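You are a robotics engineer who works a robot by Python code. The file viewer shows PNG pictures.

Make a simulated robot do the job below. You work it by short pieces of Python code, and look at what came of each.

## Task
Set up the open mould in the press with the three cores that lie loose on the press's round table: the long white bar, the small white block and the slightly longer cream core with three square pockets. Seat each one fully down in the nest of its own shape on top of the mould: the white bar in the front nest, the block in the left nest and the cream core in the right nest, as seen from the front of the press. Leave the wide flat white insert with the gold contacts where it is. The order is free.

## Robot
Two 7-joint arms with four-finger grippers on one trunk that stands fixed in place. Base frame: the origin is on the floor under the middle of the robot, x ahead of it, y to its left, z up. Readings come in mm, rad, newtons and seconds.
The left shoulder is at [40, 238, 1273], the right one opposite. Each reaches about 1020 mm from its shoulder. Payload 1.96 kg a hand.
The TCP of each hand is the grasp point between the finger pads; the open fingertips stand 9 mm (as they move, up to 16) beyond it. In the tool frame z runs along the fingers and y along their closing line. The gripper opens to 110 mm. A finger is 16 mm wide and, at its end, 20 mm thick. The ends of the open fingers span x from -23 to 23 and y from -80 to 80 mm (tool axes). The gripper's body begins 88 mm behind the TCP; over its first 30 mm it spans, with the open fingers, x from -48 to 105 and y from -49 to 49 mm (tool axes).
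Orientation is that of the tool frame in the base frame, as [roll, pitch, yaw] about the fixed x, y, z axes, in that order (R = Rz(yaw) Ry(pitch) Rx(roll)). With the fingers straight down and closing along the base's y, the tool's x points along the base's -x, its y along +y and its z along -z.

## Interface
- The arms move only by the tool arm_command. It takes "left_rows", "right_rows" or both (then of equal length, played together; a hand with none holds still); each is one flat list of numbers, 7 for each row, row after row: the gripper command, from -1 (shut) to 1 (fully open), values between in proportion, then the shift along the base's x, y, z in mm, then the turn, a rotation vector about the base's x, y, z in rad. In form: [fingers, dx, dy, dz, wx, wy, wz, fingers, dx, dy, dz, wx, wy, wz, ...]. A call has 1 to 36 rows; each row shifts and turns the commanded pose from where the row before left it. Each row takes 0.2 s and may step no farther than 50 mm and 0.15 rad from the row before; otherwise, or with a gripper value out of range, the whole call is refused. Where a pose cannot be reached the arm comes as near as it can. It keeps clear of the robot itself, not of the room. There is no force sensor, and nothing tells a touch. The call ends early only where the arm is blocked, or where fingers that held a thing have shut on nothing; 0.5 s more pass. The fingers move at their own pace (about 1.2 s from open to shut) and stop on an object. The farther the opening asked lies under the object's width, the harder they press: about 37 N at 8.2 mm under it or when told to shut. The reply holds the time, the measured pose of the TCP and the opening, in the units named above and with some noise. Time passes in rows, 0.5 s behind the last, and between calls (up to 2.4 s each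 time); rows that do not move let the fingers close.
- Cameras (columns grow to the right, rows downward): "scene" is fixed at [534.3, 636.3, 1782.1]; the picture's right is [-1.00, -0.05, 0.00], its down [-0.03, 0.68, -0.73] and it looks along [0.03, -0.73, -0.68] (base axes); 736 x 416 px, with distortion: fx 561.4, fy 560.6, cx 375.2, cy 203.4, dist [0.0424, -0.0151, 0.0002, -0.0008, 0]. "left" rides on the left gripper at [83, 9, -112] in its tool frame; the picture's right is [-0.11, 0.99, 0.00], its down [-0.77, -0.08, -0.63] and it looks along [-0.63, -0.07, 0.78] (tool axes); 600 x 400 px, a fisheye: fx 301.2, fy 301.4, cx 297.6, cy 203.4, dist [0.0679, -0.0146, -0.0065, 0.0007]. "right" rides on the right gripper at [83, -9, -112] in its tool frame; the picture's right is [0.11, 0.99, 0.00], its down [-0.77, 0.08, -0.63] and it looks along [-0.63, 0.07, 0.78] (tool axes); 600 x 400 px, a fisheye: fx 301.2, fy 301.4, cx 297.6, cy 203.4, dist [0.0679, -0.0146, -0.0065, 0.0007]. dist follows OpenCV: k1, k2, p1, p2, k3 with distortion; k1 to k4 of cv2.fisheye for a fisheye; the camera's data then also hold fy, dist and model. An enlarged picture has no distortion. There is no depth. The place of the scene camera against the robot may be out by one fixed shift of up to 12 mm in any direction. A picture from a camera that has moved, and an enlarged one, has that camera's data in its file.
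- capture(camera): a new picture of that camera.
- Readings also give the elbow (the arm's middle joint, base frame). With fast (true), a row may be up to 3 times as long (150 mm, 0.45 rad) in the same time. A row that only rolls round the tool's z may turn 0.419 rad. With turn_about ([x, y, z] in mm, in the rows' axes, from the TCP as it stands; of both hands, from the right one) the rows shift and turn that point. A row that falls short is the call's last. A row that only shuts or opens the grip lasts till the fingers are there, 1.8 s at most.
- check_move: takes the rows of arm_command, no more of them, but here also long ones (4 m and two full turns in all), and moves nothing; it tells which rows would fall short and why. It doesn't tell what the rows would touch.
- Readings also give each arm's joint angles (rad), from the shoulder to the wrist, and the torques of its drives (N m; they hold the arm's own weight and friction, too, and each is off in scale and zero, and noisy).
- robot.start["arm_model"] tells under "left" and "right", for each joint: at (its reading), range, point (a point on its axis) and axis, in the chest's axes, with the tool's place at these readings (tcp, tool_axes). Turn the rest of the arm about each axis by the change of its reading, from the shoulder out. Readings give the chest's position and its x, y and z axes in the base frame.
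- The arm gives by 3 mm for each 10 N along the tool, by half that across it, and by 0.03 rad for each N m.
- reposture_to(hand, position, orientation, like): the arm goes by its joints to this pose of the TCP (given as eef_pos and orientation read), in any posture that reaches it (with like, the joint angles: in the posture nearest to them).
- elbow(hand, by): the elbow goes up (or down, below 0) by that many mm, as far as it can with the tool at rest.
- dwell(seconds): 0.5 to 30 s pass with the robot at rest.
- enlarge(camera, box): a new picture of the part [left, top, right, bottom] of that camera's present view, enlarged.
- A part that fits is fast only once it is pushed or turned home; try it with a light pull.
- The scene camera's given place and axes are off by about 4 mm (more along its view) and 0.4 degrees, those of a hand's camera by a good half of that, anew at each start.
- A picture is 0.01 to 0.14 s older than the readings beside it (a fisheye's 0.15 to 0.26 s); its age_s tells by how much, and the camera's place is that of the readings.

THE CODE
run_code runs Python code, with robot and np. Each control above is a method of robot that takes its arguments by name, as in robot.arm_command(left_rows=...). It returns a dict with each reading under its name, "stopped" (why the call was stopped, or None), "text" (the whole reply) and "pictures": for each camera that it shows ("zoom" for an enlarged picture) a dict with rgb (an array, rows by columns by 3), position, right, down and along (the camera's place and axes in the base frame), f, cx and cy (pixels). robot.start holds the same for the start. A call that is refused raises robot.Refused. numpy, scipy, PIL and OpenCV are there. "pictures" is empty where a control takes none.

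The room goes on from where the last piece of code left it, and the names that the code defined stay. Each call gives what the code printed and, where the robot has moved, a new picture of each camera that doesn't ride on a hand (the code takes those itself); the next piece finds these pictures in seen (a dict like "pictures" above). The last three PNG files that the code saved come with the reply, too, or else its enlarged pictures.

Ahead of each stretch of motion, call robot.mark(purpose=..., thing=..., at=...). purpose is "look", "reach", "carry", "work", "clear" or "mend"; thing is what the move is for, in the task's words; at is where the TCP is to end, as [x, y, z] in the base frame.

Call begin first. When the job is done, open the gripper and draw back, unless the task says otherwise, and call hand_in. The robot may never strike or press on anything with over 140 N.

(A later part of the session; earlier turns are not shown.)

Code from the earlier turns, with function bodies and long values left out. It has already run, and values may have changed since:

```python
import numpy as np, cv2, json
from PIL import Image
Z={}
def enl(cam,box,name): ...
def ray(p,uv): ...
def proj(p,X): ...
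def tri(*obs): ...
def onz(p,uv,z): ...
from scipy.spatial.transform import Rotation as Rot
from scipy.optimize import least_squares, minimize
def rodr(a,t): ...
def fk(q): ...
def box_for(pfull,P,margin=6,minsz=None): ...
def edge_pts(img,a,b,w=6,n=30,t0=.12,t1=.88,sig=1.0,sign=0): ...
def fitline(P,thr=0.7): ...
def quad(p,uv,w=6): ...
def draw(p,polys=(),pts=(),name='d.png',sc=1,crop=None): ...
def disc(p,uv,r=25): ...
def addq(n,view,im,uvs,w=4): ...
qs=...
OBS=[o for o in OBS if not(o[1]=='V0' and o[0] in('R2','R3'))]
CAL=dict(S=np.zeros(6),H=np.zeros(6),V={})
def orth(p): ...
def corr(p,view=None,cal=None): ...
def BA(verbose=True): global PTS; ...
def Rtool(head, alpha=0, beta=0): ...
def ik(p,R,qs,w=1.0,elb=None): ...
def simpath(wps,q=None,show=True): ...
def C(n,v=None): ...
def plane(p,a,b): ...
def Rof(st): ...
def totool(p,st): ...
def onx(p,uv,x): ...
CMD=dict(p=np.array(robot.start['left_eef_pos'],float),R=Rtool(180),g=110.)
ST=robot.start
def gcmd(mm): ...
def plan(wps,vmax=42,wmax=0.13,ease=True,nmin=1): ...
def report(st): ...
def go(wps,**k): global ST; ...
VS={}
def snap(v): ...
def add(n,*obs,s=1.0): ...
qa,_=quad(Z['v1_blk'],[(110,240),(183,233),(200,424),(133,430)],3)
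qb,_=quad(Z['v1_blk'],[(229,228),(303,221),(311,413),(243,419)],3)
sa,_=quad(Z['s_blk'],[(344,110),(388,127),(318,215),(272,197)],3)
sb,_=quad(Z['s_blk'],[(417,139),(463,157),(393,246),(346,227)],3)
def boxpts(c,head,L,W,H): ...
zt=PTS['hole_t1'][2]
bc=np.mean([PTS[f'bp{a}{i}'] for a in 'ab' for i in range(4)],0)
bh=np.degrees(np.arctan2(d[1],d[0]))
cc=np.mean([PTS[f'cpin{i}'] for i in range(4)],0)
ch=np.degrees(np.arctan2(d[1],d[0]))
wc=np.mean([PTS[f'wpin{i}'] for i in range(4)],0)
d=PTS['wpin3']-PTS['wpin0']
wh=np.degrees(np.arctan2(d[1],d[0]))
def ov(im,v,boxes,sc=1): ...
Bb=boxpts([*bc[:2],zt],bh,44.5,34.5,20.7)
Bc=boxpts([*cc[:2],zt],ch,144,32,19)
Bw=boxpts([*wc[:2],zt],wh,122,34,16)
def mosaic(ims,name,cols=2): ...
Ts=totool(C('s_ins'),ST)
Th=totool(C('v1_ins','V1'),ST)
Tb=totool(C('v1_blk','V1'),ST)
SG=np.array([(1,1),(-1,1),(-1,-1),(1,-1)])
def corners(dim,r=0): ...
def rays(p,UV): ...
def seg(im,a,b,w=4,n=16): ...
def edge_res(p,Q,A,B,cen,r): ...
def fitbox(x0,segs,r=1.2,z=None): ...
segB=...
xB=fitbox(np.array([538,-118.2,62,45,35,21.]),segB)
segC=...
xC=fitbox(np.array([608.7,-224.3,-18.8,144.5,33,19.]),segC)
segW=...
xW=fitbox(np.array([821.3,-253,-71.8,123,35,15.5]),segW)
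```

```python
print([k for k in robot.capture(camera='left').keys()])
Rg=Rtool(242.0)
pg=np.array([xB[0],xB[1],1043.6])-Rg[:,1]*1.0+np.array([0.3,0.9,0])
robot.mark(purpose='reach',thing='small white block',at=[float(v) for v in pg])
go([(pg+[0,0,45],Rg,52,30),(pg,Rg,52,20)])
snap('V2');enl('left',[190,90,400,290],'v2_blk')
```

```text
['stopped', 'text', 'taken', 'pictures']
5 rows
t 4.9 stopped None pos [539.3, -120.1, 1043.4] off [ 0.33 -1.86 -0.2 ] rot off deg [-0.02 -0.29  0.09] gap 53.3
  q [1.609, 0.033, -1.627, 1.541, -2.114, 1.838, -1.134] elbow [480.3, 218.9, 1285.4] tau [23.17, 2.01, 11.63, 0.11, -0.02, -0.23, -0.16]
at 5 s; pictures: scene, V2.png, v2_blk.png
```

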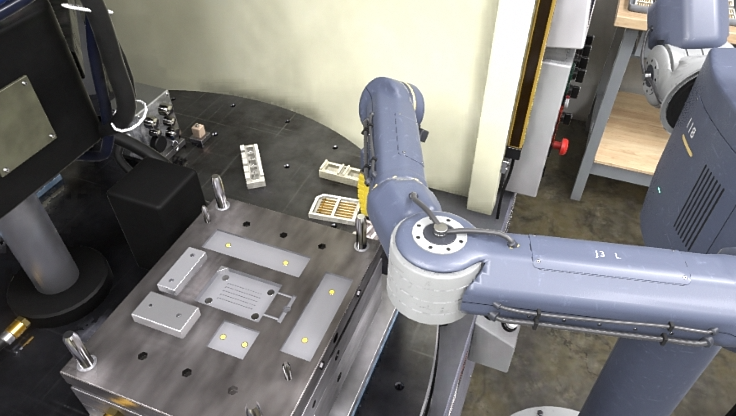

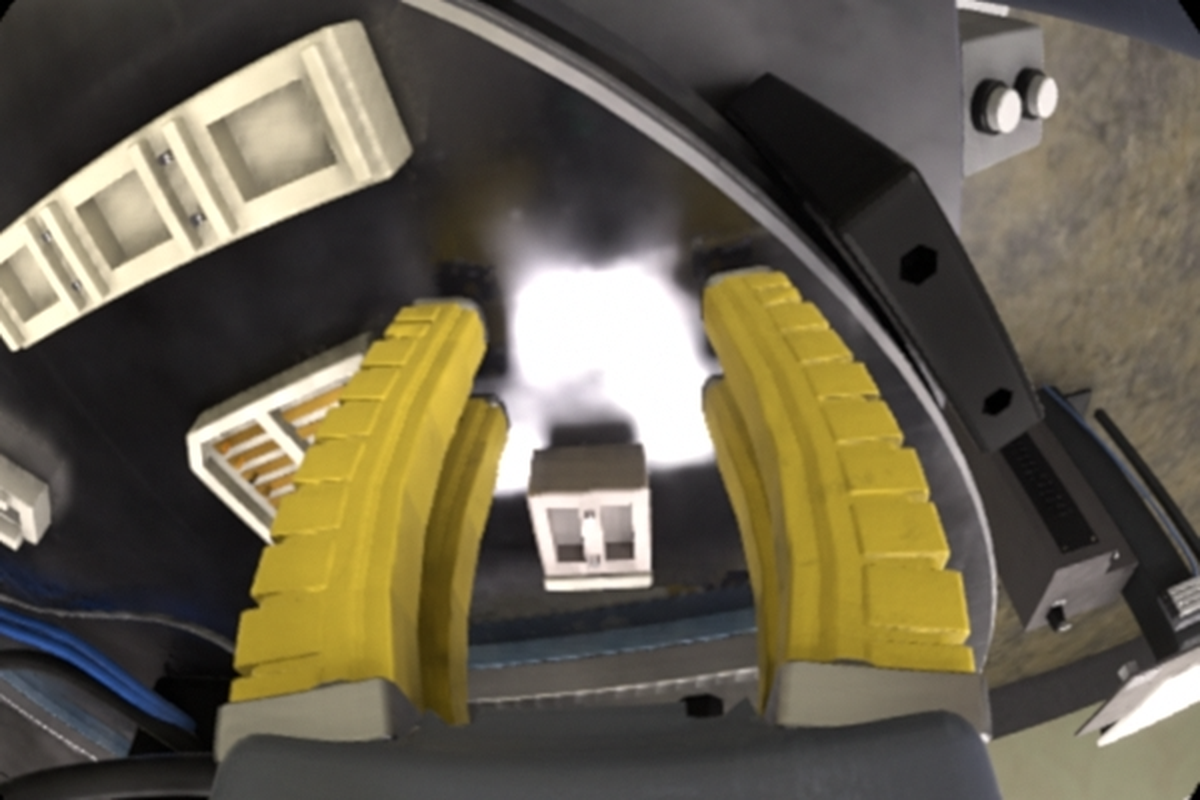

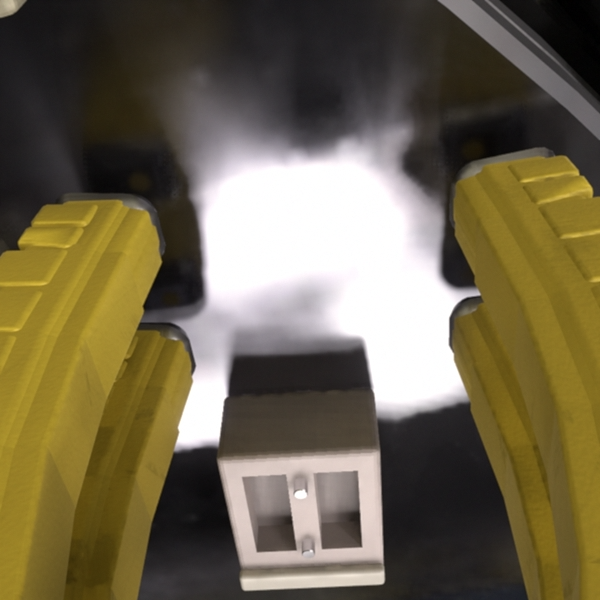

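```python
Bb=boxpts([*xB[:2],zt],*xB[2:]);Bc=boxpts([*xC[:2],zt],*xC[2:]);Bw=boxpts([*xW[:2],zt],*xW[2:])
Image.fromarray(ov('V2','V2',[Bb,Bc,Bw],2)).save('m1.png')
print(Z['V2']['position'],Z['V1']['position'],Z['V2']['age_s'])
for uv in [(301,493),(308,551)]: print(onz(C('v2_blk','V2'),uv,1045))
print(PTS['bpin_far'],PTS['bpin_near'])
enl('left',[190,90,400,310],'v2_blk2');enl('scene',[300,150,420,260],'s2')
```

```text
[ 492.  -188.1 1154.7] [ 497.9 -193.7 1242.3] 0.237
[ 565.48  -81.91 1045.  ]
[ 575.52  -64.34 1045.  ]
[ 531.3  -130.83 1045.11] [ 541.47 -111.59 1044.95]
at 5 s; pictures: m1.png, v2_blk2.png, s2.png
```

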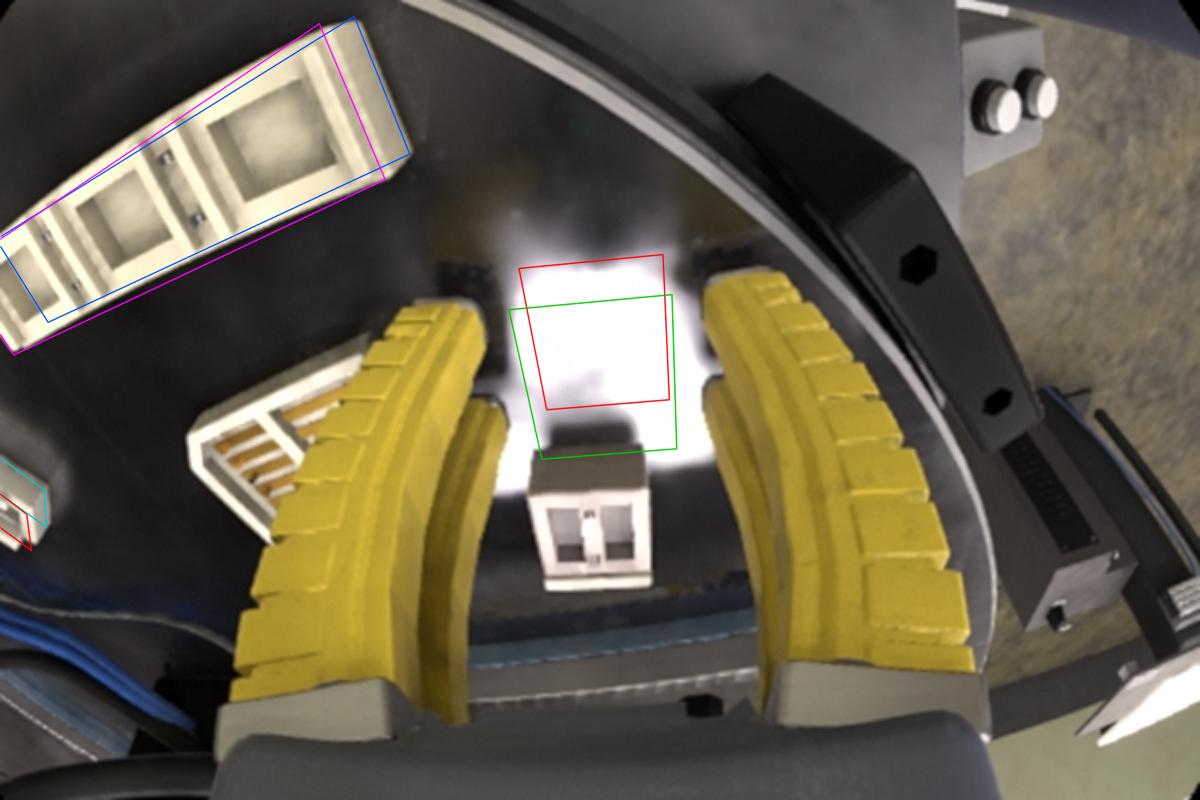

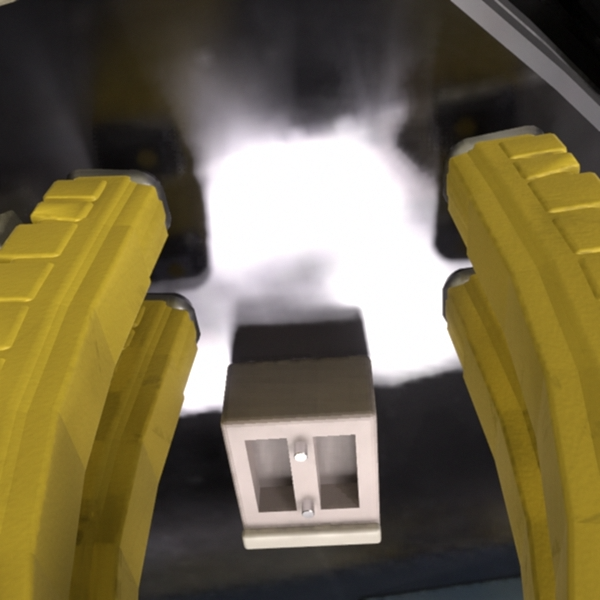

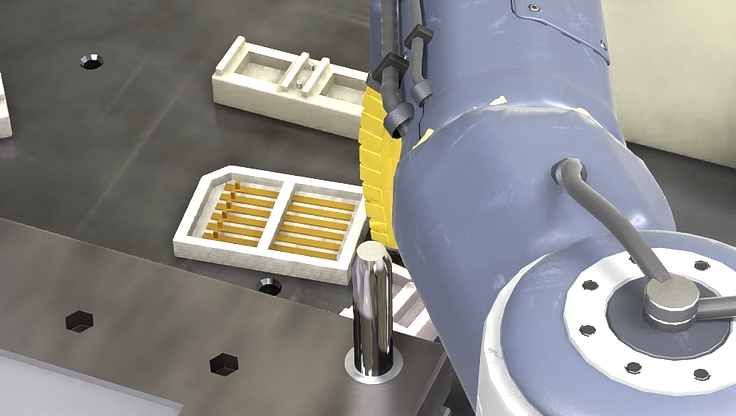

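```python
def Rz(d):return Rot.from_euler('z',d,degrees=True).as_matrix()
def local(x,names):return {n:Rz(x[2]).T@(PTS[n]-[x[0],x[1],zt]) for n in names}
MB=local(xB,[n for n in PTS if n.startswith('bp')]);MC=local(xC,[n for n in PTS if n.startswith('cp')]);MW=local(xW,[n for n in PTS if n.startswith('wp')])
qa,_=quad(Z['v2_blk'],[(242,477),(286,474),(296,551),(257,552)],3);qb,_=quad(Z['v2_blk'],[(314,473),(358,470),(361,547),(322,549)],3)
obs=[(f'bpa{i}',qa[i]) for i in range(4)]+[(f'bpb{i}',qb[i]) for i in range(4)]
p=C('v2_blk','V2')
s=least_squares(lambda x:np.concatenate([proj(p,Rz(x[2])@MB[n]+[x[0],x[1],x[3]])[0]-uv for n,uv in obs]+[[(x[3]-zt)*2]]),[572,-70,62,zt]);print(s.x,s.fun)
xB2=np.r_[s.x[:3],xB[3:]]
for h in (xB2[2]+180,xB2[2]+270):
    print(h,[Rtool(h).T@(np.array(X)-[*xB2[:2],zt]) for X in ([590,-155.7,zt],[601.4,-97.6,zt])])
print('insert now',onz(C('s2'),(349,285),zt),'before',onz(C('z1'),(347,354),zt))
for uv in [(163,258),(118,320)]:print('raised block from left nest',Rz(-18.8).T@(onz(C('z3'),uv,1189)-[716.9,260.4,1189]))
```

```text
[ 573.29  -68.72   60.41 1019.66] [-1.33 -0.68 -0.33 -0.7   0.01  1.03 -1.08  1.14  0.23 -0.67  1.24 -0.94  1.48  0.82 -0.21  1.03 -2.46]
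240.4056726730127 [array([ 67.38, -57.48,   0.  ]), array([ 11.23, -38.7 ,   0.  ])]
330.4056726730127 [array([57.48, 67.38,  0.  ]), array([38.7 , 11.23,  0.  ])]
insert now [ 600.18  -98.45 1020.89] before [ 600.25  -99.17 1020.89]
raised block from left nest [ 55.53 -15.8    0.  ]
raised block from left nest [55.16 20.83  0.  ]
at 5 s; pictures: none, as the robot has not moved
```

```python
for v,st in [('L0',robot.start),('V1',VS['V1']),('V2',VS['V2'])]:
    T=totool(Z[v],st);print(v,T['position'],np.round(np.r_[T['right'],T['along']],4).tolist())
Rg=Rtool(330.4)
pg=np.array([572.6,-70.0,1043.6])-Rg[:,1]*1.0+np.array([0.2,1.6,0])
robot.mark(purpose='mend',thing='small white block',at=[float(v) for v in pg])
go([(CMD['p']+[2,3,32],Rtool(250),56,25),(pg+[0,0,36],Rg,62)])
snap('V3');enl('left',[220,80,380,230],'v3_blk')
```

```text
L0 [  83.29    7.85 -112.31] [-0.1065, 0.9943, 0.0019, -0.6267, -0.0686, 0.7763]
V1 [  82.85    9.11 -112.51] [-0.1057, 0.9944, -0.0016, -0.6257, -0.0653, 0.7774]
V2 [  82.01    9.45 -111.51] [-0.1069, 0.9942, -0.0037, -0.6255, -0.0644, 0.7776]
14 rows
t 8.0 stopped None pos [574.5, -67.5, 1081.5] off [1.21 0.03 1.9 ] rot off deg [ 0.08 -0.05  0.09] gap 60.7
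  q [1.543, 0.127, -1.435, 1.531, -2.323, 2.103, 0.166] elbow [481.2, 261.8, 1264.1] tau [24.45, 0.64, 11.32, 0.68, 0.02, -0.09, -0.22]
at 8 s; pictures: scene, V3.png, v3_blk.png
```

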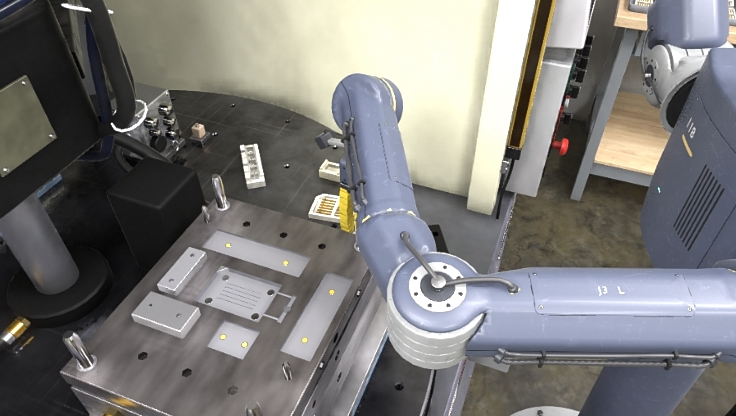

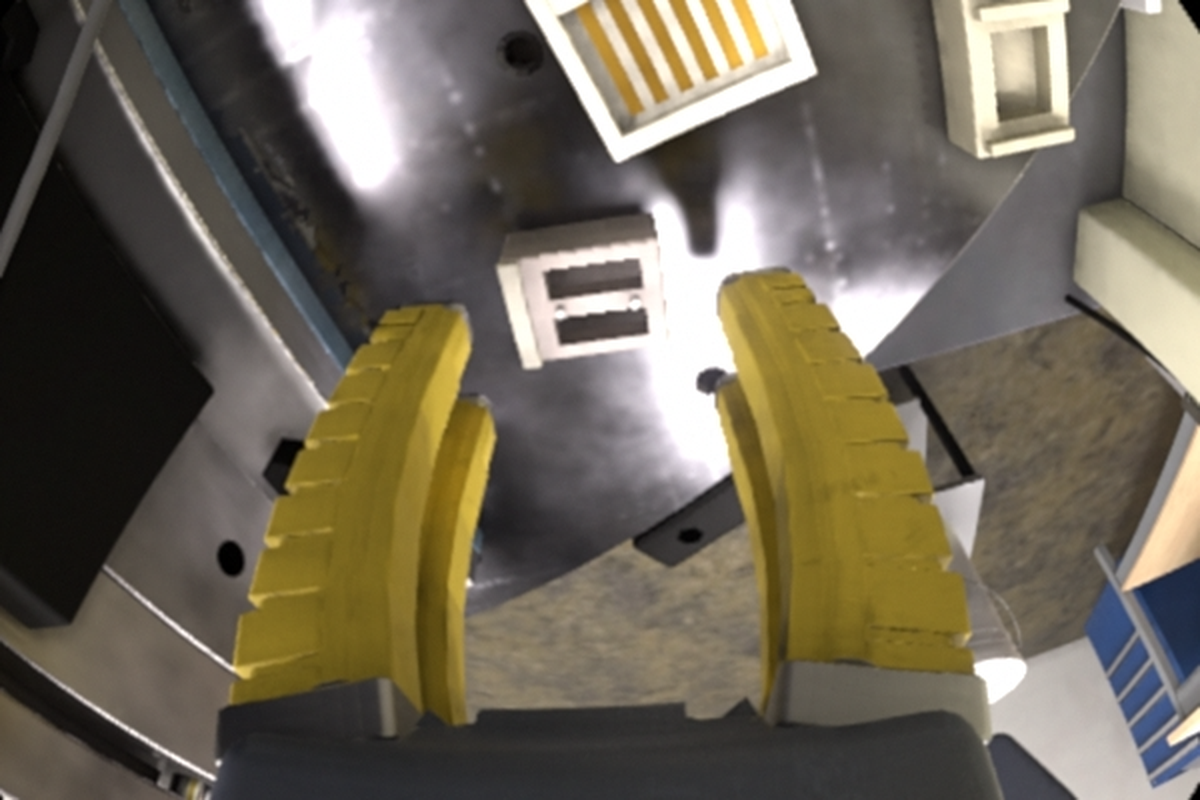

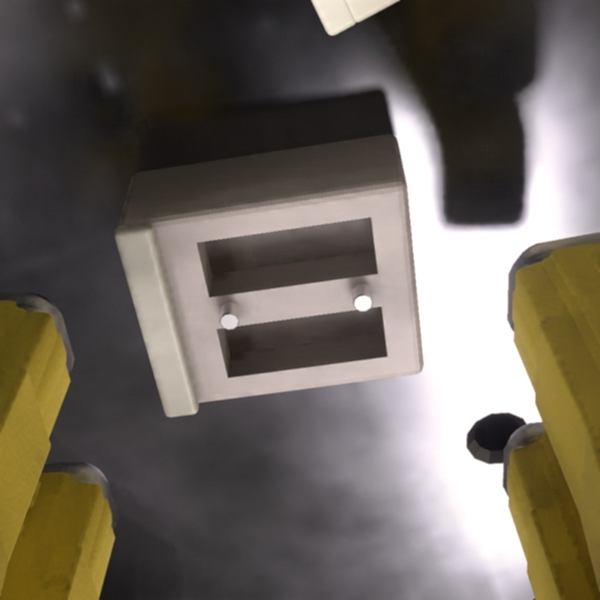

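```python
HM=-18.8;UM=Rz(HM)[:,0];VM=Rz(HM)[:,1]
PINS=[np.array([573.4,105.3]),tri((C('s_b'),(464,209)),(C('l_b'),(358,320)))[0][:2]]
print(PINS,tri((C('z3'),(632,70)),(C('l_m'),(38,78)))[0])
MC0=tri((C('z3'),(632,70)),(C('l_m'),(38,78)))[0]
def dist_obs(X):
    X=np.atleast_2d(X);out={}
    for i,pp in enumerate(PINS):
        h=np.maximum(np.linalg.norm(X[:,:2]-pp,axis=1)-8,0);out[f'pin{i}']=np.hypot(h,np.maximum(X[:,2]-1247,0))
    l=(X-MC0)@Rz(HM);d=np.stack([np.maximum(np.maximum(-l[:,0],l[:,0]-270),0),np.maximum(np.maximum(-l[:,1],l[:,1]-290),0),np.maximum(l[:,2],0)],1)
    out['mould']=np.linalg.norm(d,axis=1);return out
def clear(q):
    p,R,pts=fk(np.array(q));t=np.linspace(0,1,40)[:,None];o={}
    for n,a,b in [('upper',pts[2],pts[3]),('elb',pts[3],pts[4]),('fore',pts[4],pts[5]),('wrist',pts[5],p-R[:,2]*100)]:
        o[n]={k:int(v.min()) for k,v in dist_obs(a+t*(b-a)).items()}
    return o
qn=np.array(ST['left_joint angles']);print(fk(qn)[2],clear(qn))
print(clear(VS['V2']['left_joint angles']))
for ez in (1235,1280,1320,1360,1400):
    q=qn
    for _ in range(30):q,e=ik(pg,Rg,q,elb=ez)
    print(ez,q,fk(q)[2][3],clear(q))
p=enl('scene',[320,60,500,380],'s_arm')
pts=fk(qn)[2];draw(C('s_arm'),[proj(C('s_arm'),pts[i:i+2]) for i in range(2,6)],name='s_arm.png',sc=2)
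```

```text
[array([573.4, 105.3]), array([784.64,  33.22])] [ 545.78   96.15 1189.18]
[[  40.    161.1  1273.  ]
 [  40.    238.3  1273.  ]
 [ 171.62  255.17 1269.36]
 [ 483.    261.81 1265.15]
 [ 534.2   159.95 1278.41]
 [ 573.49  -68.28 1308.9 ]
 [ 573.56  -68.28 1253.9 ]] {'upper': {'pin0': 173, 'pin1': 370, 'mould': 136}, 'elb': {'pin0': 67, 'pin1': 274, 'mould': 94}, 'fore': {'pin0': 44, 'pin1': 223, 'mould': 94}, 'wrist': {'pin0': 165, 'pin1': 226, 'mould': 146}}
{'upper': {'pin0': 143, 'pin1': 349, 'mould': 140}, 'elb': {'pin0': 56, 'pin1': 267, 'mould': 97}, 'fore': {'pin0': 54, 'pin1': 249, 'mould': 95}, 'wrist': {'pin0': 220, 'pin1': 281, 'mould': 206}}
1235 [ 1.48  0.13 -1.44  1.54 -2.38  2.08  0.17] [ 481.37  263.05 1235.  ] {'upper': {'pin0': 174, 'pin1': 372, 'mould': 123}, 'elb': {'pin0': 60, 'pin1': 274, 'mould': 64}, 'fore': {'pin0': 22, 'pin1': 218, 'mould': 61}, 'wrist': {'pin0': 164, 'pin1': 226, 'mould': 146}}
1280 [ 1.59  0.14 -1.6   1.54 -2.15  1.87  0.29] [ 482.82  265.33 1280.  ] {'upper': {'pin0': 178, 'pin1': 374, 'mould': 145}, 'elb': {'pin0': 68, 'pin1': 275, 'mould': 94}, 'fore': {'pin0': 35, 'pin1': 218, 'mould': 86}, 'wrist': {'pin0': 164, 'pin1': 226, 'mould': 146}}
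1320 [ 1.69  0.13 -1.74  1.54 -1.96  1.7   0.36] [ 480.6   261.27 1320.  ] {'upper': {'pin0': 188, 'pin1': 379, 'mould': 174}, 'elb': {'pin0': 85, 'pin1': 280, 'mould': 122}, 'fore': {'pin0': 54, 'pin1': 220, 'mould': 106}, 'wrist': {'pin0': 164, 'pin1': 226, 'mould': 146}}
1360 [ 1.79  0.1  -1.89  1.54 -1.78  1.53  0.4 ] [ 474.89  251.11 1360.  ] {'upper': {'pin0': 202, 'pin1': 387, 'mould': 207}, 'elb': {'pin0': 106, 'pin1': 289, 'mould': 151}, 'fore': {'pin0': 75, 'pin1': 222, 'mould': 124}, 'wrist': {'pin0': 164, 'pin1': 226, 'mould': 146}}
1400 [ 1.9   0.06 -2.05  1.54 -1.58  1.36  0.42] [ 465.11  233.84 1400.  ] {'upper': {'pin0': 221, 'pin1': 399, 'mould': 242}, 'elb': {'pin0': 131, 'pin1': 300, 'mould': 181}, 'fore': {'pin0': 95, 'pin1': 225, 'mould': 141}, 'wrist': {'pin0': 164, 'pin1': 226, 'mould': 146}}
at 8 s; pictures: s_arm.png
```

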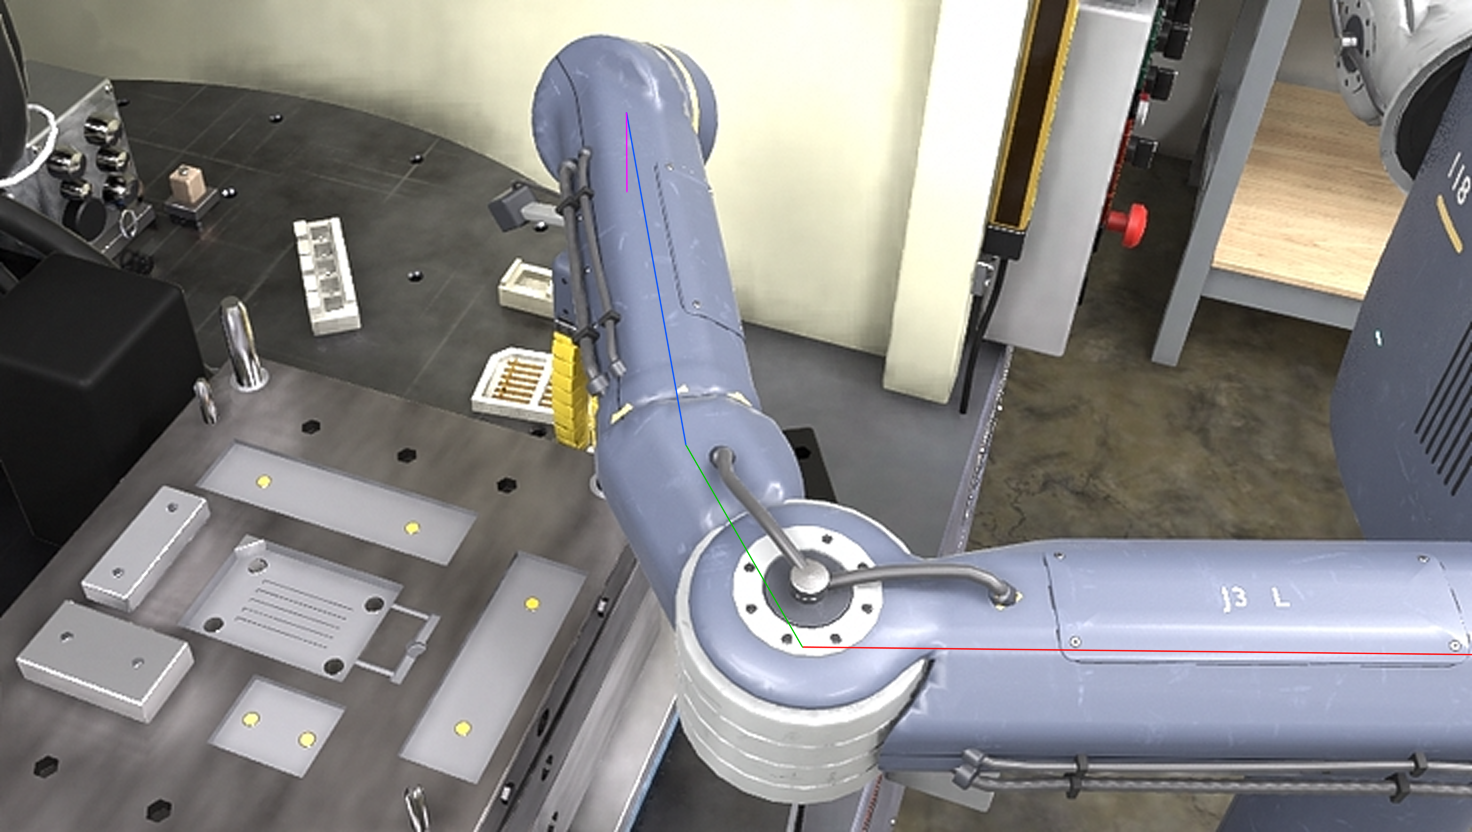

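```python
simpath([('a',[500,-70,1290],Rtool(230)),('V1',[546,-123,1130],Rtool(242)),('V2',[539,-118,1043.6],Rtool(242)),('x',[541,-115,1075],Rtool(250)),('V3',[573.3,-67.5,1079.6],Rtool(330.4))])
MOUNT_T=np.array([83.,9.,-112.]);MOUNT_R=Rot.from_matrix([orth(totool(Z[v],st)) for v,st in [('L0',robot.start),('V1',VS['V1']),('V2',VS['V2']),('V3',VS['V3'])]]).mean().as_matrix()
def tcp_of(p):
    R=orth(p)@MOUNT_R.T;return np.array(p['position'])-R@MOUNT_T,R
print(tcp_of(Z['V3'])[0],CMD['p'],tcp_of(Z['V2'])[0],tcp_of(Z['V1'])[0],tcp_of(Z['L0'])[0])
qa,_=quad(Z['v3_blk'],[(371,217),(377,274),(209,297),(197,243)],3);qb,_=quad(Z['v3_blk'],[(382,307),(387,356),(228,377),(217,330)],3)
obs=[(f'bpa{i}',qa[i]) for i in range(4)]+[(f'bpb{i}',qb[i]) for i in range(4)]
p=C('v3_blk','V3')
s=least_squares(lambda x:np.concatenate([proj(p,Rz(x[2])@MB[n]+[x[0],x[1],x[3]])[0]-uv for n,uv in obs]+[[(x[3]-zt)*5]]),[572,-70,62,zt]);print(s.x,s.fun)
print('hole',onz(p,(497,438),zt),PTS['hole_t1'])
robot.mark(purpose='reach',thing='small white block',at=[float(v) for v in pg])
ST=robot.elbow(hand='left',by=150);report(ST);print(clear(ST['left_joint angles']))
```

```text
a [ 1.99  0.13 -1.48  1.58 -1.87  2.11 -1.5 ] err 0.0 0.0 elbow [ 442.  265. 1458.] wrist [ 500.  -70. 1518.]
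V1 [ 1.74  0.02 -1.57  1.48 -2.04  1.94 -1.23] err 0.0 0.0 elbow [ 477.  215. 1346.] wrist [ 546. -123. 1358.]
V2 [ 1.6   0.04 -1.62  1.54 -2.12  1.85 -1.14] err 0.0 0.0 elbow [ 483.  222. 1286.] wrist [ 539. -118. 1271.]
x [ 1.64  0.04 -1.58  1.54 -2.11  1.9  -1.03] err 0.0 0.0 elbow [ 482.  225. 1303.] wrist [ 541. -115. 1303.]
V3 [ 1.53  0.13 -1.43  1.53 -2.34  2.11  0.16] err 0.0 0.0 elbow [ 483.  262. 1262.] wrist [ 573.  -68. 1307.]
[ 572.92  -66.11 1081.27] [ 573.29  -67.53 1079.6 ] [ 539.12 -118.97 1042.83] [ 545.14 -124.62 1130.45] [ 339.79  132.59 1497.  ]
[ 574.34  -64.92   63.4  1020.86] [ 0.03 -0.25 -0.01  0.18 -0.36 -0.09  0.13  0.04  0.11 -0.19  0.16  0.22 -0.11  0.22  0.03 -0.05 -0.11]
hole [ 513.71  -76.26 1020.89] [ 513.36  -75.66 1020.89]
t 9.6 stopped None pos [573.6, -67.8, 1079.2] off [ 0.31 -0.27 -0.4 ] rot off deg [ 0.13 -0.07  0.04] gap 60.7
  q [1.932, 0.07, -2.0, 1.532, -1.58, 1.435, 0.38] elbow [459.9, 239.2, 1418.1] tau [23.3, 4.03, 10.36, -4.16, -0.1, -0.08, -0.31]
{'upper': {'pin0': 238, 'pin1': 413, 'mould': 260}, 'elb': {'pin0': 155, 'pin1': 315, 'mould': 205}, 'fore': {'pin0': 120, 'pin1': 233, 'mould': 168}, 'wrist': {'pin0': 164, 'pin1': 225, 'mould': 145}}
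at 10 s; pictures: scene
```

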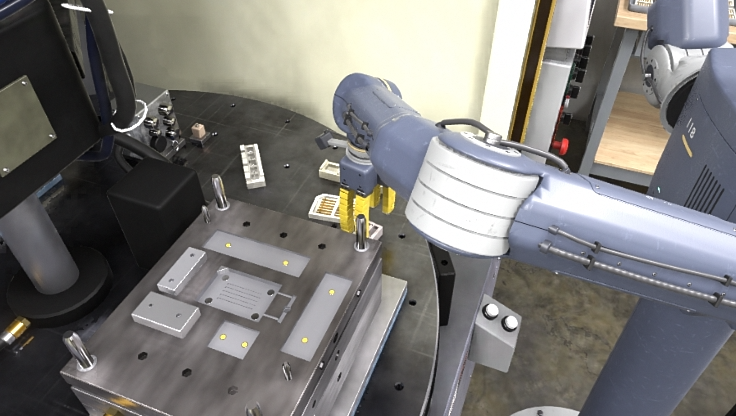

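```python
snap('V4');enl('left',[220,80,380,230],'v4_blk')
def block_obs(im,v,R,t,w=5):
    p=C(im,v);obs=[]
    for a in 'ab':
        q,c=quad(Z[im],proj(p,[R@MB[f'bp{a}{i}']+t for i in range(4)]),w);obs+=[(f'bp{a}{i}',q[i]) for i in range(4)]
    return obs
obs=block_obs('v4_blk','V4',Rz(s.x[2]),np.array([s.x[0],s.x[1],zt]),8);p=C('v4_blk','V4')
s=least_squares(lambda x:np.concatenate([proj(p,Rz(x[2])@MB[n]+[x[0],x[1],x[3]])[0]-uv for n,uv in obs]+[[(x[3]-zt)*5]]),s.x);print(s.x,s.fun,tcp_of(Z['V4'])[0])
def simtr(tr,q=None,show=False):
    q=np.array(ST['left_joint angles']) if q is None else q;mn={};em=0
    for p,R,g in tr:
        q,e=ik(p,R,q);em=max(em,e);c=clear(q)
        for k,v in c.items():
            o=min(v,key=v.get)
            if k not in mn or v[o]<mn[k][0]:mn[k]=(v[o],o)
        if show:print(p.round(),q,fk(q)[2][3].round(),{k:min(v.values()) for k,v in c.items()})
    return q,mn,em
_go=go
def go(wps,force=False,**k):
    rows,tr=plan(wps,**k);q,mn,em=simtr(tr);print('clearance',mn,'ik err %.1f'%em,'pred elbow',fk(q)[2][3].round())
    if not force and (mn['fore'][0]<62 or mn['elb'][0]<85 or mn['upper'][0]<85 or mn['wrist'][0]<60):print('NOT MOVED: too near');return None
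    return _go(wps,**k)
```

```text
[ 576.34  -65.18   63.43 1020.85] [ 3.05 -1.54  5.51 -1.12 -0.54  0.2  -1.45 -0.57 -7.2   0.9  -3.16  1.13  7.63  0.2  -3.89  1.1  -0.17] [ 574.12  -67.99 1079.14]
at 10 s; pictures: V4.png, v4_blk.png
```

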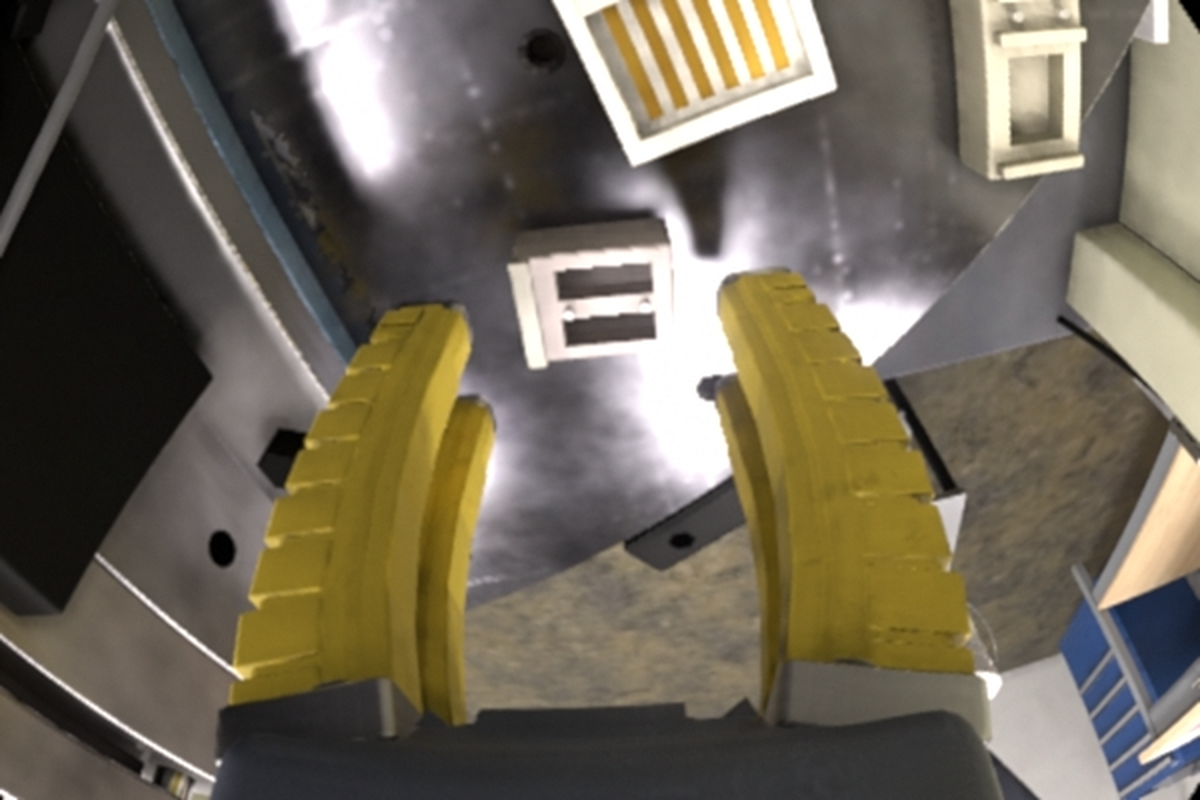

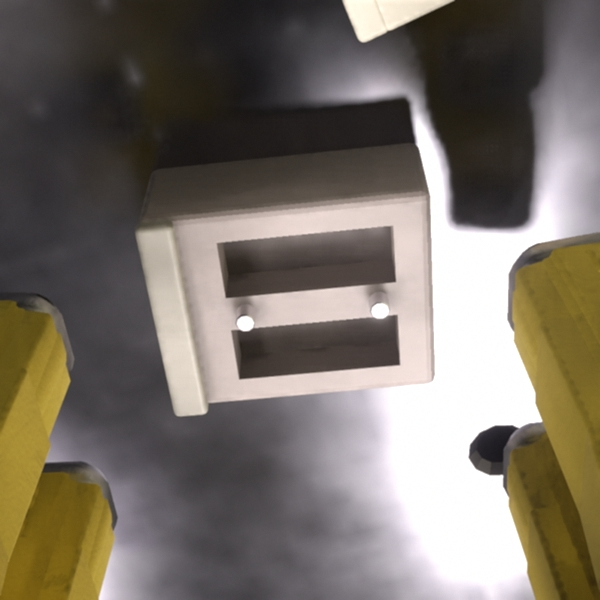

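```python
qa,_=quad(Z['v4_blk'],[(392,226),(395,282),(226,298),(217,242)],3);qb,_=quad(Z['v4_blk'],[(397,315),(400,365),(239,379),(232,331)],3)
obs=[(f'bpa{i}',qa[i]) for i in range(4)]+[(f'bpb{i}',qb[i]) for i in range(4)]
s=least_squares(lambda x:np.concatenate([proj(p,Rz(x[2])@MB[n]+[x[0],x[1],x[3]])[0]-uv for n,uv in obs]+[[(x[3]-zt)*5]]),s.x);print(s.x,s.fun)
print('hole1',onz(p,(499,450),zt),PTS['hole_t1'])
print('hole2',onz(C('V4','V4'),(270.5,24.5),zt),onz(C('V3','V3'),(260,25.5),zt),PTS['hole_t2'])
for i in range(4):
    r=robot.capture(camera='left')['pictures']['left'];print(tcp_of(r)[0],Rot.from_matrix(tcp_of(r)[1]).as_euler('xyz',degrees=True),r['age_s'],np.abs(r['rgb'].astype(float)-Z['V4']['rgb']).mean())
for n in ['V3','v3_blk','V4','v4_blk']:print(n,tcp_of(Z[n])[0],Rot.from_matrix(tcp_of(Z[n])[1]).as_euler('xyz',degrees=True),Z[n]['age_s'])
enl('scene',[320,160,410,250],'s4')
```

```text
[ 574.33  -69.09   60.54 1020.69] [ 0.91 -0.86  0.63  0.05 -1.08 -0.03 -0.69 -0.32  0.79 -0.11  0.84  0.76 -0.76  0.83 -0.68  0.33 -0.98]
hole1 [ 513.59  -77.32 1020.89] [ 513.36  -75.66 1020.89]
hole2 [ 639.03  -97.09 1020.89] [ 640.81  -90.1  1020.89] [ 638.85  -94.42 1020.92]
[ 574.12  -67.99 1079.14] [-179.81    0.08  -29.59] 0.233 10.125877777777777
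[ 574.12  -67.99 1079.14] [-179.81    0.08  -29.59] 0.233 12.562745833333333
[ 574.12  -67.99 1079.14] [-179.81    0.08  -29.59] 0.233 11.246475
[ 574.12  -67.99 1079.14] [-179.81    0.08  -29.59] 0.233 9.346430555555555
V3 [ 572.92  -66.11 1081.27] [-179.92    0.04  -29.51] 0.238
v3_blk [ 572.92  -66.11 1081.27] [-179.92    0.04  -29.51] 0.238
V4 [ 574.12  -67.99 1079.14] [-179.81    0.08  -29.59] 0.233
v4_blk [ 574.12  -67.99 1079.14] [-179.81    0.08  -29.59] 0.233
at 10 s; pictures: s4.png
```

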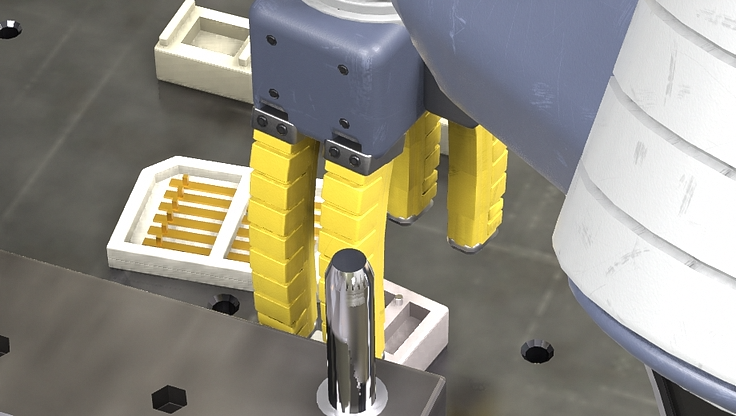

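```python
s2=least_squares(lambda x:np.concatenate([proj(p,Rz(x[2])@MB[n]+[x[0],x[1],x[3]])[0]-uv for n,uv in obs]),s.x);print(s2.x,s2.fun)
Ts=totool(C('s4'),ST)
for uv in [(470,253)]:print('scene cap',onx(Ts,uv,-22))
for uv in [(408,224)]:print('scene cap',onx(Ts,uv,8))
print('scene: far pin',onz(C('s4'),(399,296),1045.1),'hand',Rz(s.x[2])@MB['bpin_far']+[*s.x[:2],zt])
def _go(wps,rest=2,**k):
    global ST
    rows,tr=plan(wps,**k)
    if rest:rows=np.vstack([rows]+[[rows[-1,0],0,0,0,0,0,0]]*rest)
    assert len(rows)<=36,len(rows)
    fl=[float(v) for v in rows.ravel()]
    c=robot.check_move(left_rows=fl)['text']
    if 'every row is in reach' not in c: print('NOT MOVED:',c);return None
    ST=robot.arm_command(left_rows=fl)
    CMD.update(p=tr[-1][0],R=tr[-1][1],g=tr[-1][2]);print(len(rows),'rows');report(ST)
    if ST['stopped']:print(ST['text'])
    return ST
```

```text
[ 573.66  -68.66   60.54 1019.24] [ 0.11 -0.16 -0.16  0.17 -0.24 -0.07  0.27  0.18 -0.01 -0.3   0.04  0.12 -0.1   0.06  0.08 -0.01]
scene cap [-22.    27.52  10.64]
scene cap [ 8.   30.5  12.96]
scene: far pin [ 568.17  -79.45 1045.1 ] hand [ 567.53  -81.08 1045.11]
at 10 s; pictures: none, as the robot has not moved
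```

```python
Rg=Rtool(330.7)
pg=np.array([573.8,-67.8,1042.3])-Rg[:,1]*0.8
robot.mark(purpose='reach',thing='small white block',at=[float(v) for v in pg])
go([(pg,Rg,62,18)])
snap('V5');enl('left',[200,90,400,270],'v5_blk');enl('left',[230,0,570,140],'v5_top')
```

```text
clearance {'upper': (217, 'pin0'), 'elb': (126, 'pin0'), 'fore': (91, 'pin0'), 'wrist': (145, 'mould')} ik err 0.0 pred elbow [ 467.  237. 1393.]
6 rows
t 10.8 stopped None pos [573.9, -68.3, 1042.8] off [-0.29 -1.2   0.5 ] rot off deg [0.09 0.08 0.14] gap 60.7
  q [1.878, 0.063, -2.021, 1.536, -1.616, 1.389, 0.428] elbow [465.5, 236.9, 1393.6] tau [24.74, 4.36, 10.45, -3.66, -0.1, -0.28, -0.16]
at 11 s; pictures: scene, V5.png, v5_blk.png, v5_top.png
```

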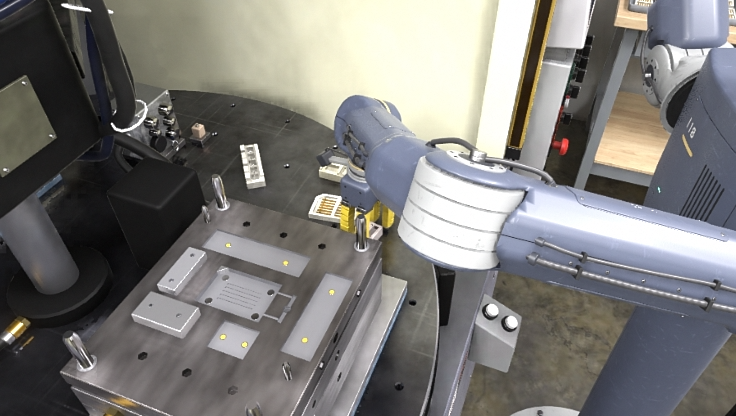

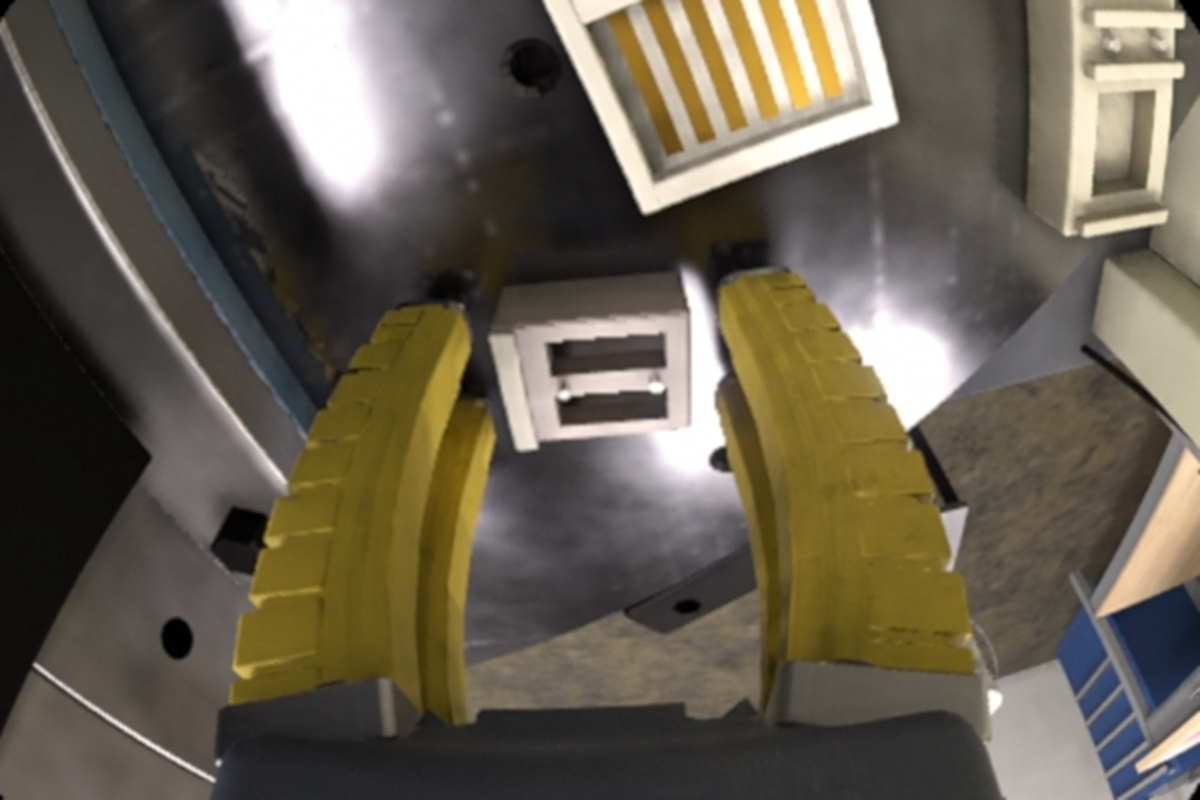

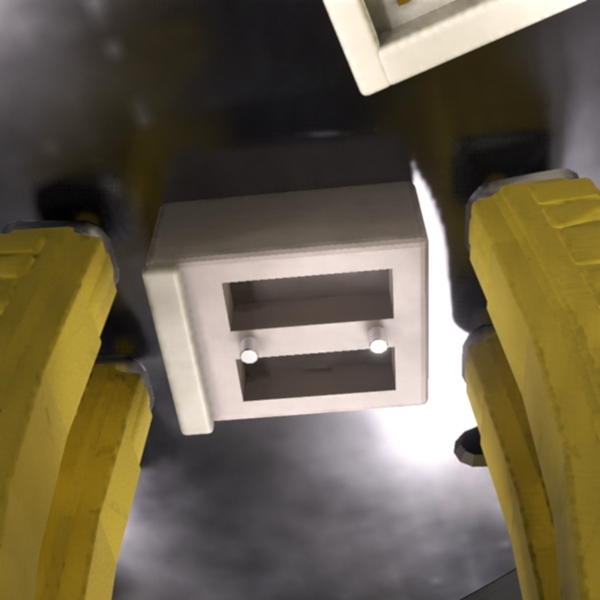

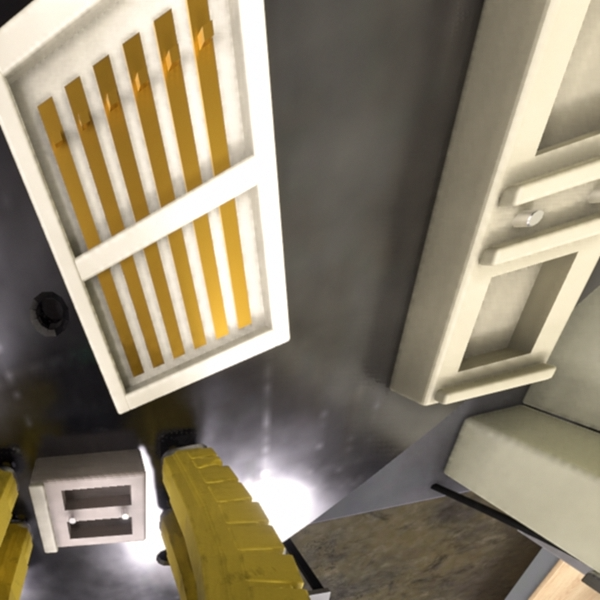

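```python
SV={'V1':(4,.02),'V3':(3,.05),'V4':(1.2,.005)}
def BA(verbose=True):
    global PTS
    cnt={}
    for o in OBS:cnt.setdefault(o[0],set()).add(o[1])
    names=[n for n in cnt if len(cnt[n])>1];ob=[o for o in OBS if o[0] in names]
    views=sorted({o[1] for o in ob}-{'S'})
    X0=np.array([tri(*[(corr(Z[o[2]],o[1]),o[3]) for o in ob if o[0]==n])[0] for n in names])
    sS=np.array([7,7,8,.005,.005,.005]);sH=np.array([1.5,1.5,2,.003,.003,.003]);sV={v:np.repeat(SV.get(v,(.6,.001)),3) for v in views}
    nv=len(views);ims=sorted({o[2] for o in ob});ob=[o for im in ims for o in ob if o[2]==im]
    G=[(im,[o for o in ob if o[2]==im]) for im in ims];G=[(im,l[0][1],[names.index(o[0]) for o in l],np.array([o[3] for o in l]),np.array([o[4] for o in l])[:,None]) for im,l in G]
    groups=[[i for i,n in enumerate(names) if f(n)] for f in (lambda n:len(n)==2 and n[0] in 'RFL',lambda n:'disc' in n,lambda n:n.startswith('hole_t'),lambda n:'bpa' in n or 'bpb' in n,lambda n:n.startswith('cpk'))]
    def unpack(x):return dict(S=x[:6]*sS,H=x[6:12]*sH,V={v:x[12+6*i:18+6*i]*sV[v] for i,v in enumerate(views)}),x[12+6*nv:].reshape(-1,3)
    def res(x):
        cal,X=unpack(x);r=[((proj(corr(Z[im],v,cal),X[ix])-uv)/sg).ravel() for im,v,ix,uv,sg in G]
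        r.append(x[:12+6*nv])
        for g in groups:
            if len(g)>1:r.append((X[g,2]-X[g,2].mean())/0.1)
        return np.concatenate(r)
    s=least_squares(res,np.r_[np.zeros(12+6*nv),X0.ravel()],loss='soft_l1',f_scale=2.5)
    cal,X=unpack(s.x);CAL.update(cal);PTS=dict(zip(names,X))
    Cv=np.linalg.inv(s.jac.T@s.jac);sd=np.sqrt(np.diag(Cv))
    print('S',cal['S'][:3],np.degrees(cal['S'][3:]),'H',cal['H'][:3],np.degrees(cal['H'][3:]),'sdH',sd[6:9]*sH[:3],np.degrees(sd[9:12]*sH[3:]))
    r=res(s.x)[:2*len(ob)].reshape(-1,2);print('rms',np.sqrt((r**2).mean()),[(o[0],o[2],e.round(1)) for o,e in zip(ob,r) if np.abs(e).max()>2.5])
    for v in views:print(v,cal['V'][v][:3],np.degrees(cal['V'][v][3:]))
    for i,n in enumerate(names):
        if verbose or n in('R0','L0','hole_t1','cpin0','wpin0'):print(n,X[i],sd[12+6*nv+3*i:15+6*nv+3*i])
for n,uv in obs:add('n_'+n,('V4','v4_blk',uv),s=.6)
qa,_=quad(Z['v5_blk'],[(392,268),(393,318),(230,332),(222,283)],3);qb,_=quad(Z['v5_blk'],[(394,347),(395,390),(243,402),(236,360)],3)
obs5=[(f'bpa{i}',qa[i]) for i in range(4)]+[(f'bpb{i}',qb[i]) for i in range(4)]
for n,uv in obs5:add('n_'+n,('V5','v5_blk',uv),s=.6)
add('hole_t1',('V4','v4_blk',(499,450)),s=2);add('hole_t2',('V4','V4',(270.5,24.5)),('V5','v5_top',(48.5,313)),s=1)
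add('cpk4',('V5','v5_top',(533,349)),s=1);add('cpk5',('V5','v5_top',(459,373)));add('cpk3',('V5','v5_top',(535,156)));add('cpin3',('V5','v5_top',(535,218)))
BA(False)
zt=PTS['hole_t1'][2]
def T_(im):
    # camera of picture im in the tool frame
    p=corr(Z[im]);t,R=tcp_of(Z[im]);q=dict(p);q['position']=R.T@(p['position']-t)
    for k in('right','down','along'):q[k]=R.T@p[k]
    return q
for uv in [(540,171),(520,135),(60,221),(75,180)]:print(onx(T_('v5_blk'),uv,22.5))
print('table in tool z',tcp_of(Z['V5'])[0][2]-zt)
```

```text
S [3.72 4.46 9.17] [-0.19  0.73  0.14] H [ -0.16  -3.92 -13.99] [0.09 0.16 0.03] sdH [0.96 2.29 3.12] [0.11 0.12 0.14]
rms 7.7543374866895585 [('hole_t2', 'V4', array([ 1.2, 28.3])), ('hole_t2', 'l_c', array([0.1, 4.3])), ('cpin3', 's_cream', array([-3.2, -2.7])), ('cpk3', 's_cream', array([8.4, 2.7])), ('cpin3', 'v1_cream', array([-6.7, -8.2])), ('cpk3', 'v1_cream', array([5.5, 0.7])), ('hole_t2', 'v1_ins', array([-12.6,   1.7])), ('hole_t1', 'v4_blk', array([-0.3, 35.5])), ('hole_t2', 'v5_top', array([ 4.3, 50. ])), ('cpk4', 'v5_top', array([ 0. , -7.5])), ('cpk5', 'v5_top', array([ -0.2, -11.5])), ('cpk3', 'v5_top', array([  0.4, -14.8])), ('cpin3', 'v5_top', array([-38. ,  84.2])), ('hole_t2', 'z1', array([-8.7,  1. ])), ('hole_t3', 'z2', array([-1.5,  3.2]))]
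V0 [-0.05 -0.3  -0.06] [ 0.06 -0.03  0.16]
V1 [11.    1.48  2.46] [-0.59 -0.24  0.01]
V4 [ 0.31 -0.8   0.41] [-0.4   0.07  0.06]
V5 [-0.22  0.03 -0.55] [-0.03  0.04 -0.16]
R0 [ 772.22   80.79 1195.  ] [1.82 1.01 3.96]
L0 [ 725.6   234.02 1195.  ] [1.89 0.95 3.96]
hole_t1 [ 502.66  -73.32 1027.81] [0.89 1.02 3.86]
cpin0 [ 617.29 -237.15 1051.45] [1.34 1.55 3.85]
wpin0 [ 797.27 -218.84 1048.37] [1.82 1.74 3.9 ]
[22.5  48.47 22.05]
[22.5  48.28 38.17]
[ 22.5  -40.89  20.84]
[ 22.5  -41.48  38.09]
table in tool z 14.26690622319802
at 11 s; pictures: none, as the robot has not moved
```

```python
print({k:(v if k!='rgb' else v.shape) for k,v in Z['v5_top'].items()});print({k:(v if k!='rgb' else v.shape) for k,v in Z['v5_blk'].items()})
bad=[o for o in OBS if o[2]=='v5_top'];OBS=[o for o in OBS if o[2]!='v5_top']
CAL.update(S=np.zeros(6),H=np.zeros(6),V={})
BA(False);zt=PTS['hole_t1'][2]
for o in bad:print(o[0],o[3],proj(C('v5_top','V5'),PTS[o[0]]))
```

```text
{'position': array([ 640.9, -116.5, 1154. ]), 'right': array([-0.58, -0.82, -0.  ]), 'down': array([-0.63,  0.45,  0.63]), 'along': array([-0.51,  0.36, -0.78]), 'f': 344.6, 'cx': 89.9, 'cy': 527.3, 'age_s': 0.24, 'rgb': (600, 600, 3)}
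{'position': array([ 640.9, -116.5, 1154. ]), 'right': array([-0.58, -0.82, -0.  ]), 'down': array([-0.63,  0.45,  0.63]), 'along': array([-0.51,  0.36, -0.78]), 'f': 842.0, 'cx': 292.1, 'cy': 372.8, 'age_s': 0.24, 'rgb': (600, 600, 3)}
S [ 0.58  6.23 16.58] [-0.24  0.3   0.1 ] H [-0.93 -1.13 -3.22] [0.08 0.08 0.01] sdH [0.93 1.36 1.87] [0.1  0.12 0.13]
rms 0.29535316929287847 []
V0 [-0.   -0.1  -0.09] [0.01 0.01 0.01]
V1 [-0.21 -1.91 -1.63] [-0.24  0.01  0.06]
V4 [0.35 0.39 0.44] [ 0.02  0.08 -0.03]
V5 [-0.23 -0.13 -0.23] [-0.    0.   -0.01]
R0 [ 781.51   78.98 1189.31] [1.5  0.98 2.41]
L0 [ 733.97  231.93 1189.32] [1.55 1.01 2.42]
hole_t1 [ 513.33  -77.03 1021.03] [0.75 0.81 2.27]
cpin0 [ 629.53 -241.63 1043.19] [1.1  1.23 2.3 ]
wpin0 [ 809.86 -222.78 1040.26] [1.44 1.47 2.37]
hole_t2 [ 48.5 313. ] [[ 46.97 312.16]]
cpk4 [533. 349.] [[587.23 244.28]]
cpk5 [459. 373.] [[500.14 271.64]]
cpk3 [535. 156.] [[617.55 -50.74]]
cpin3 [535. 218.] [[539.81 208.44]]
at 11 s; pictures: none, as the robot has not moved
```

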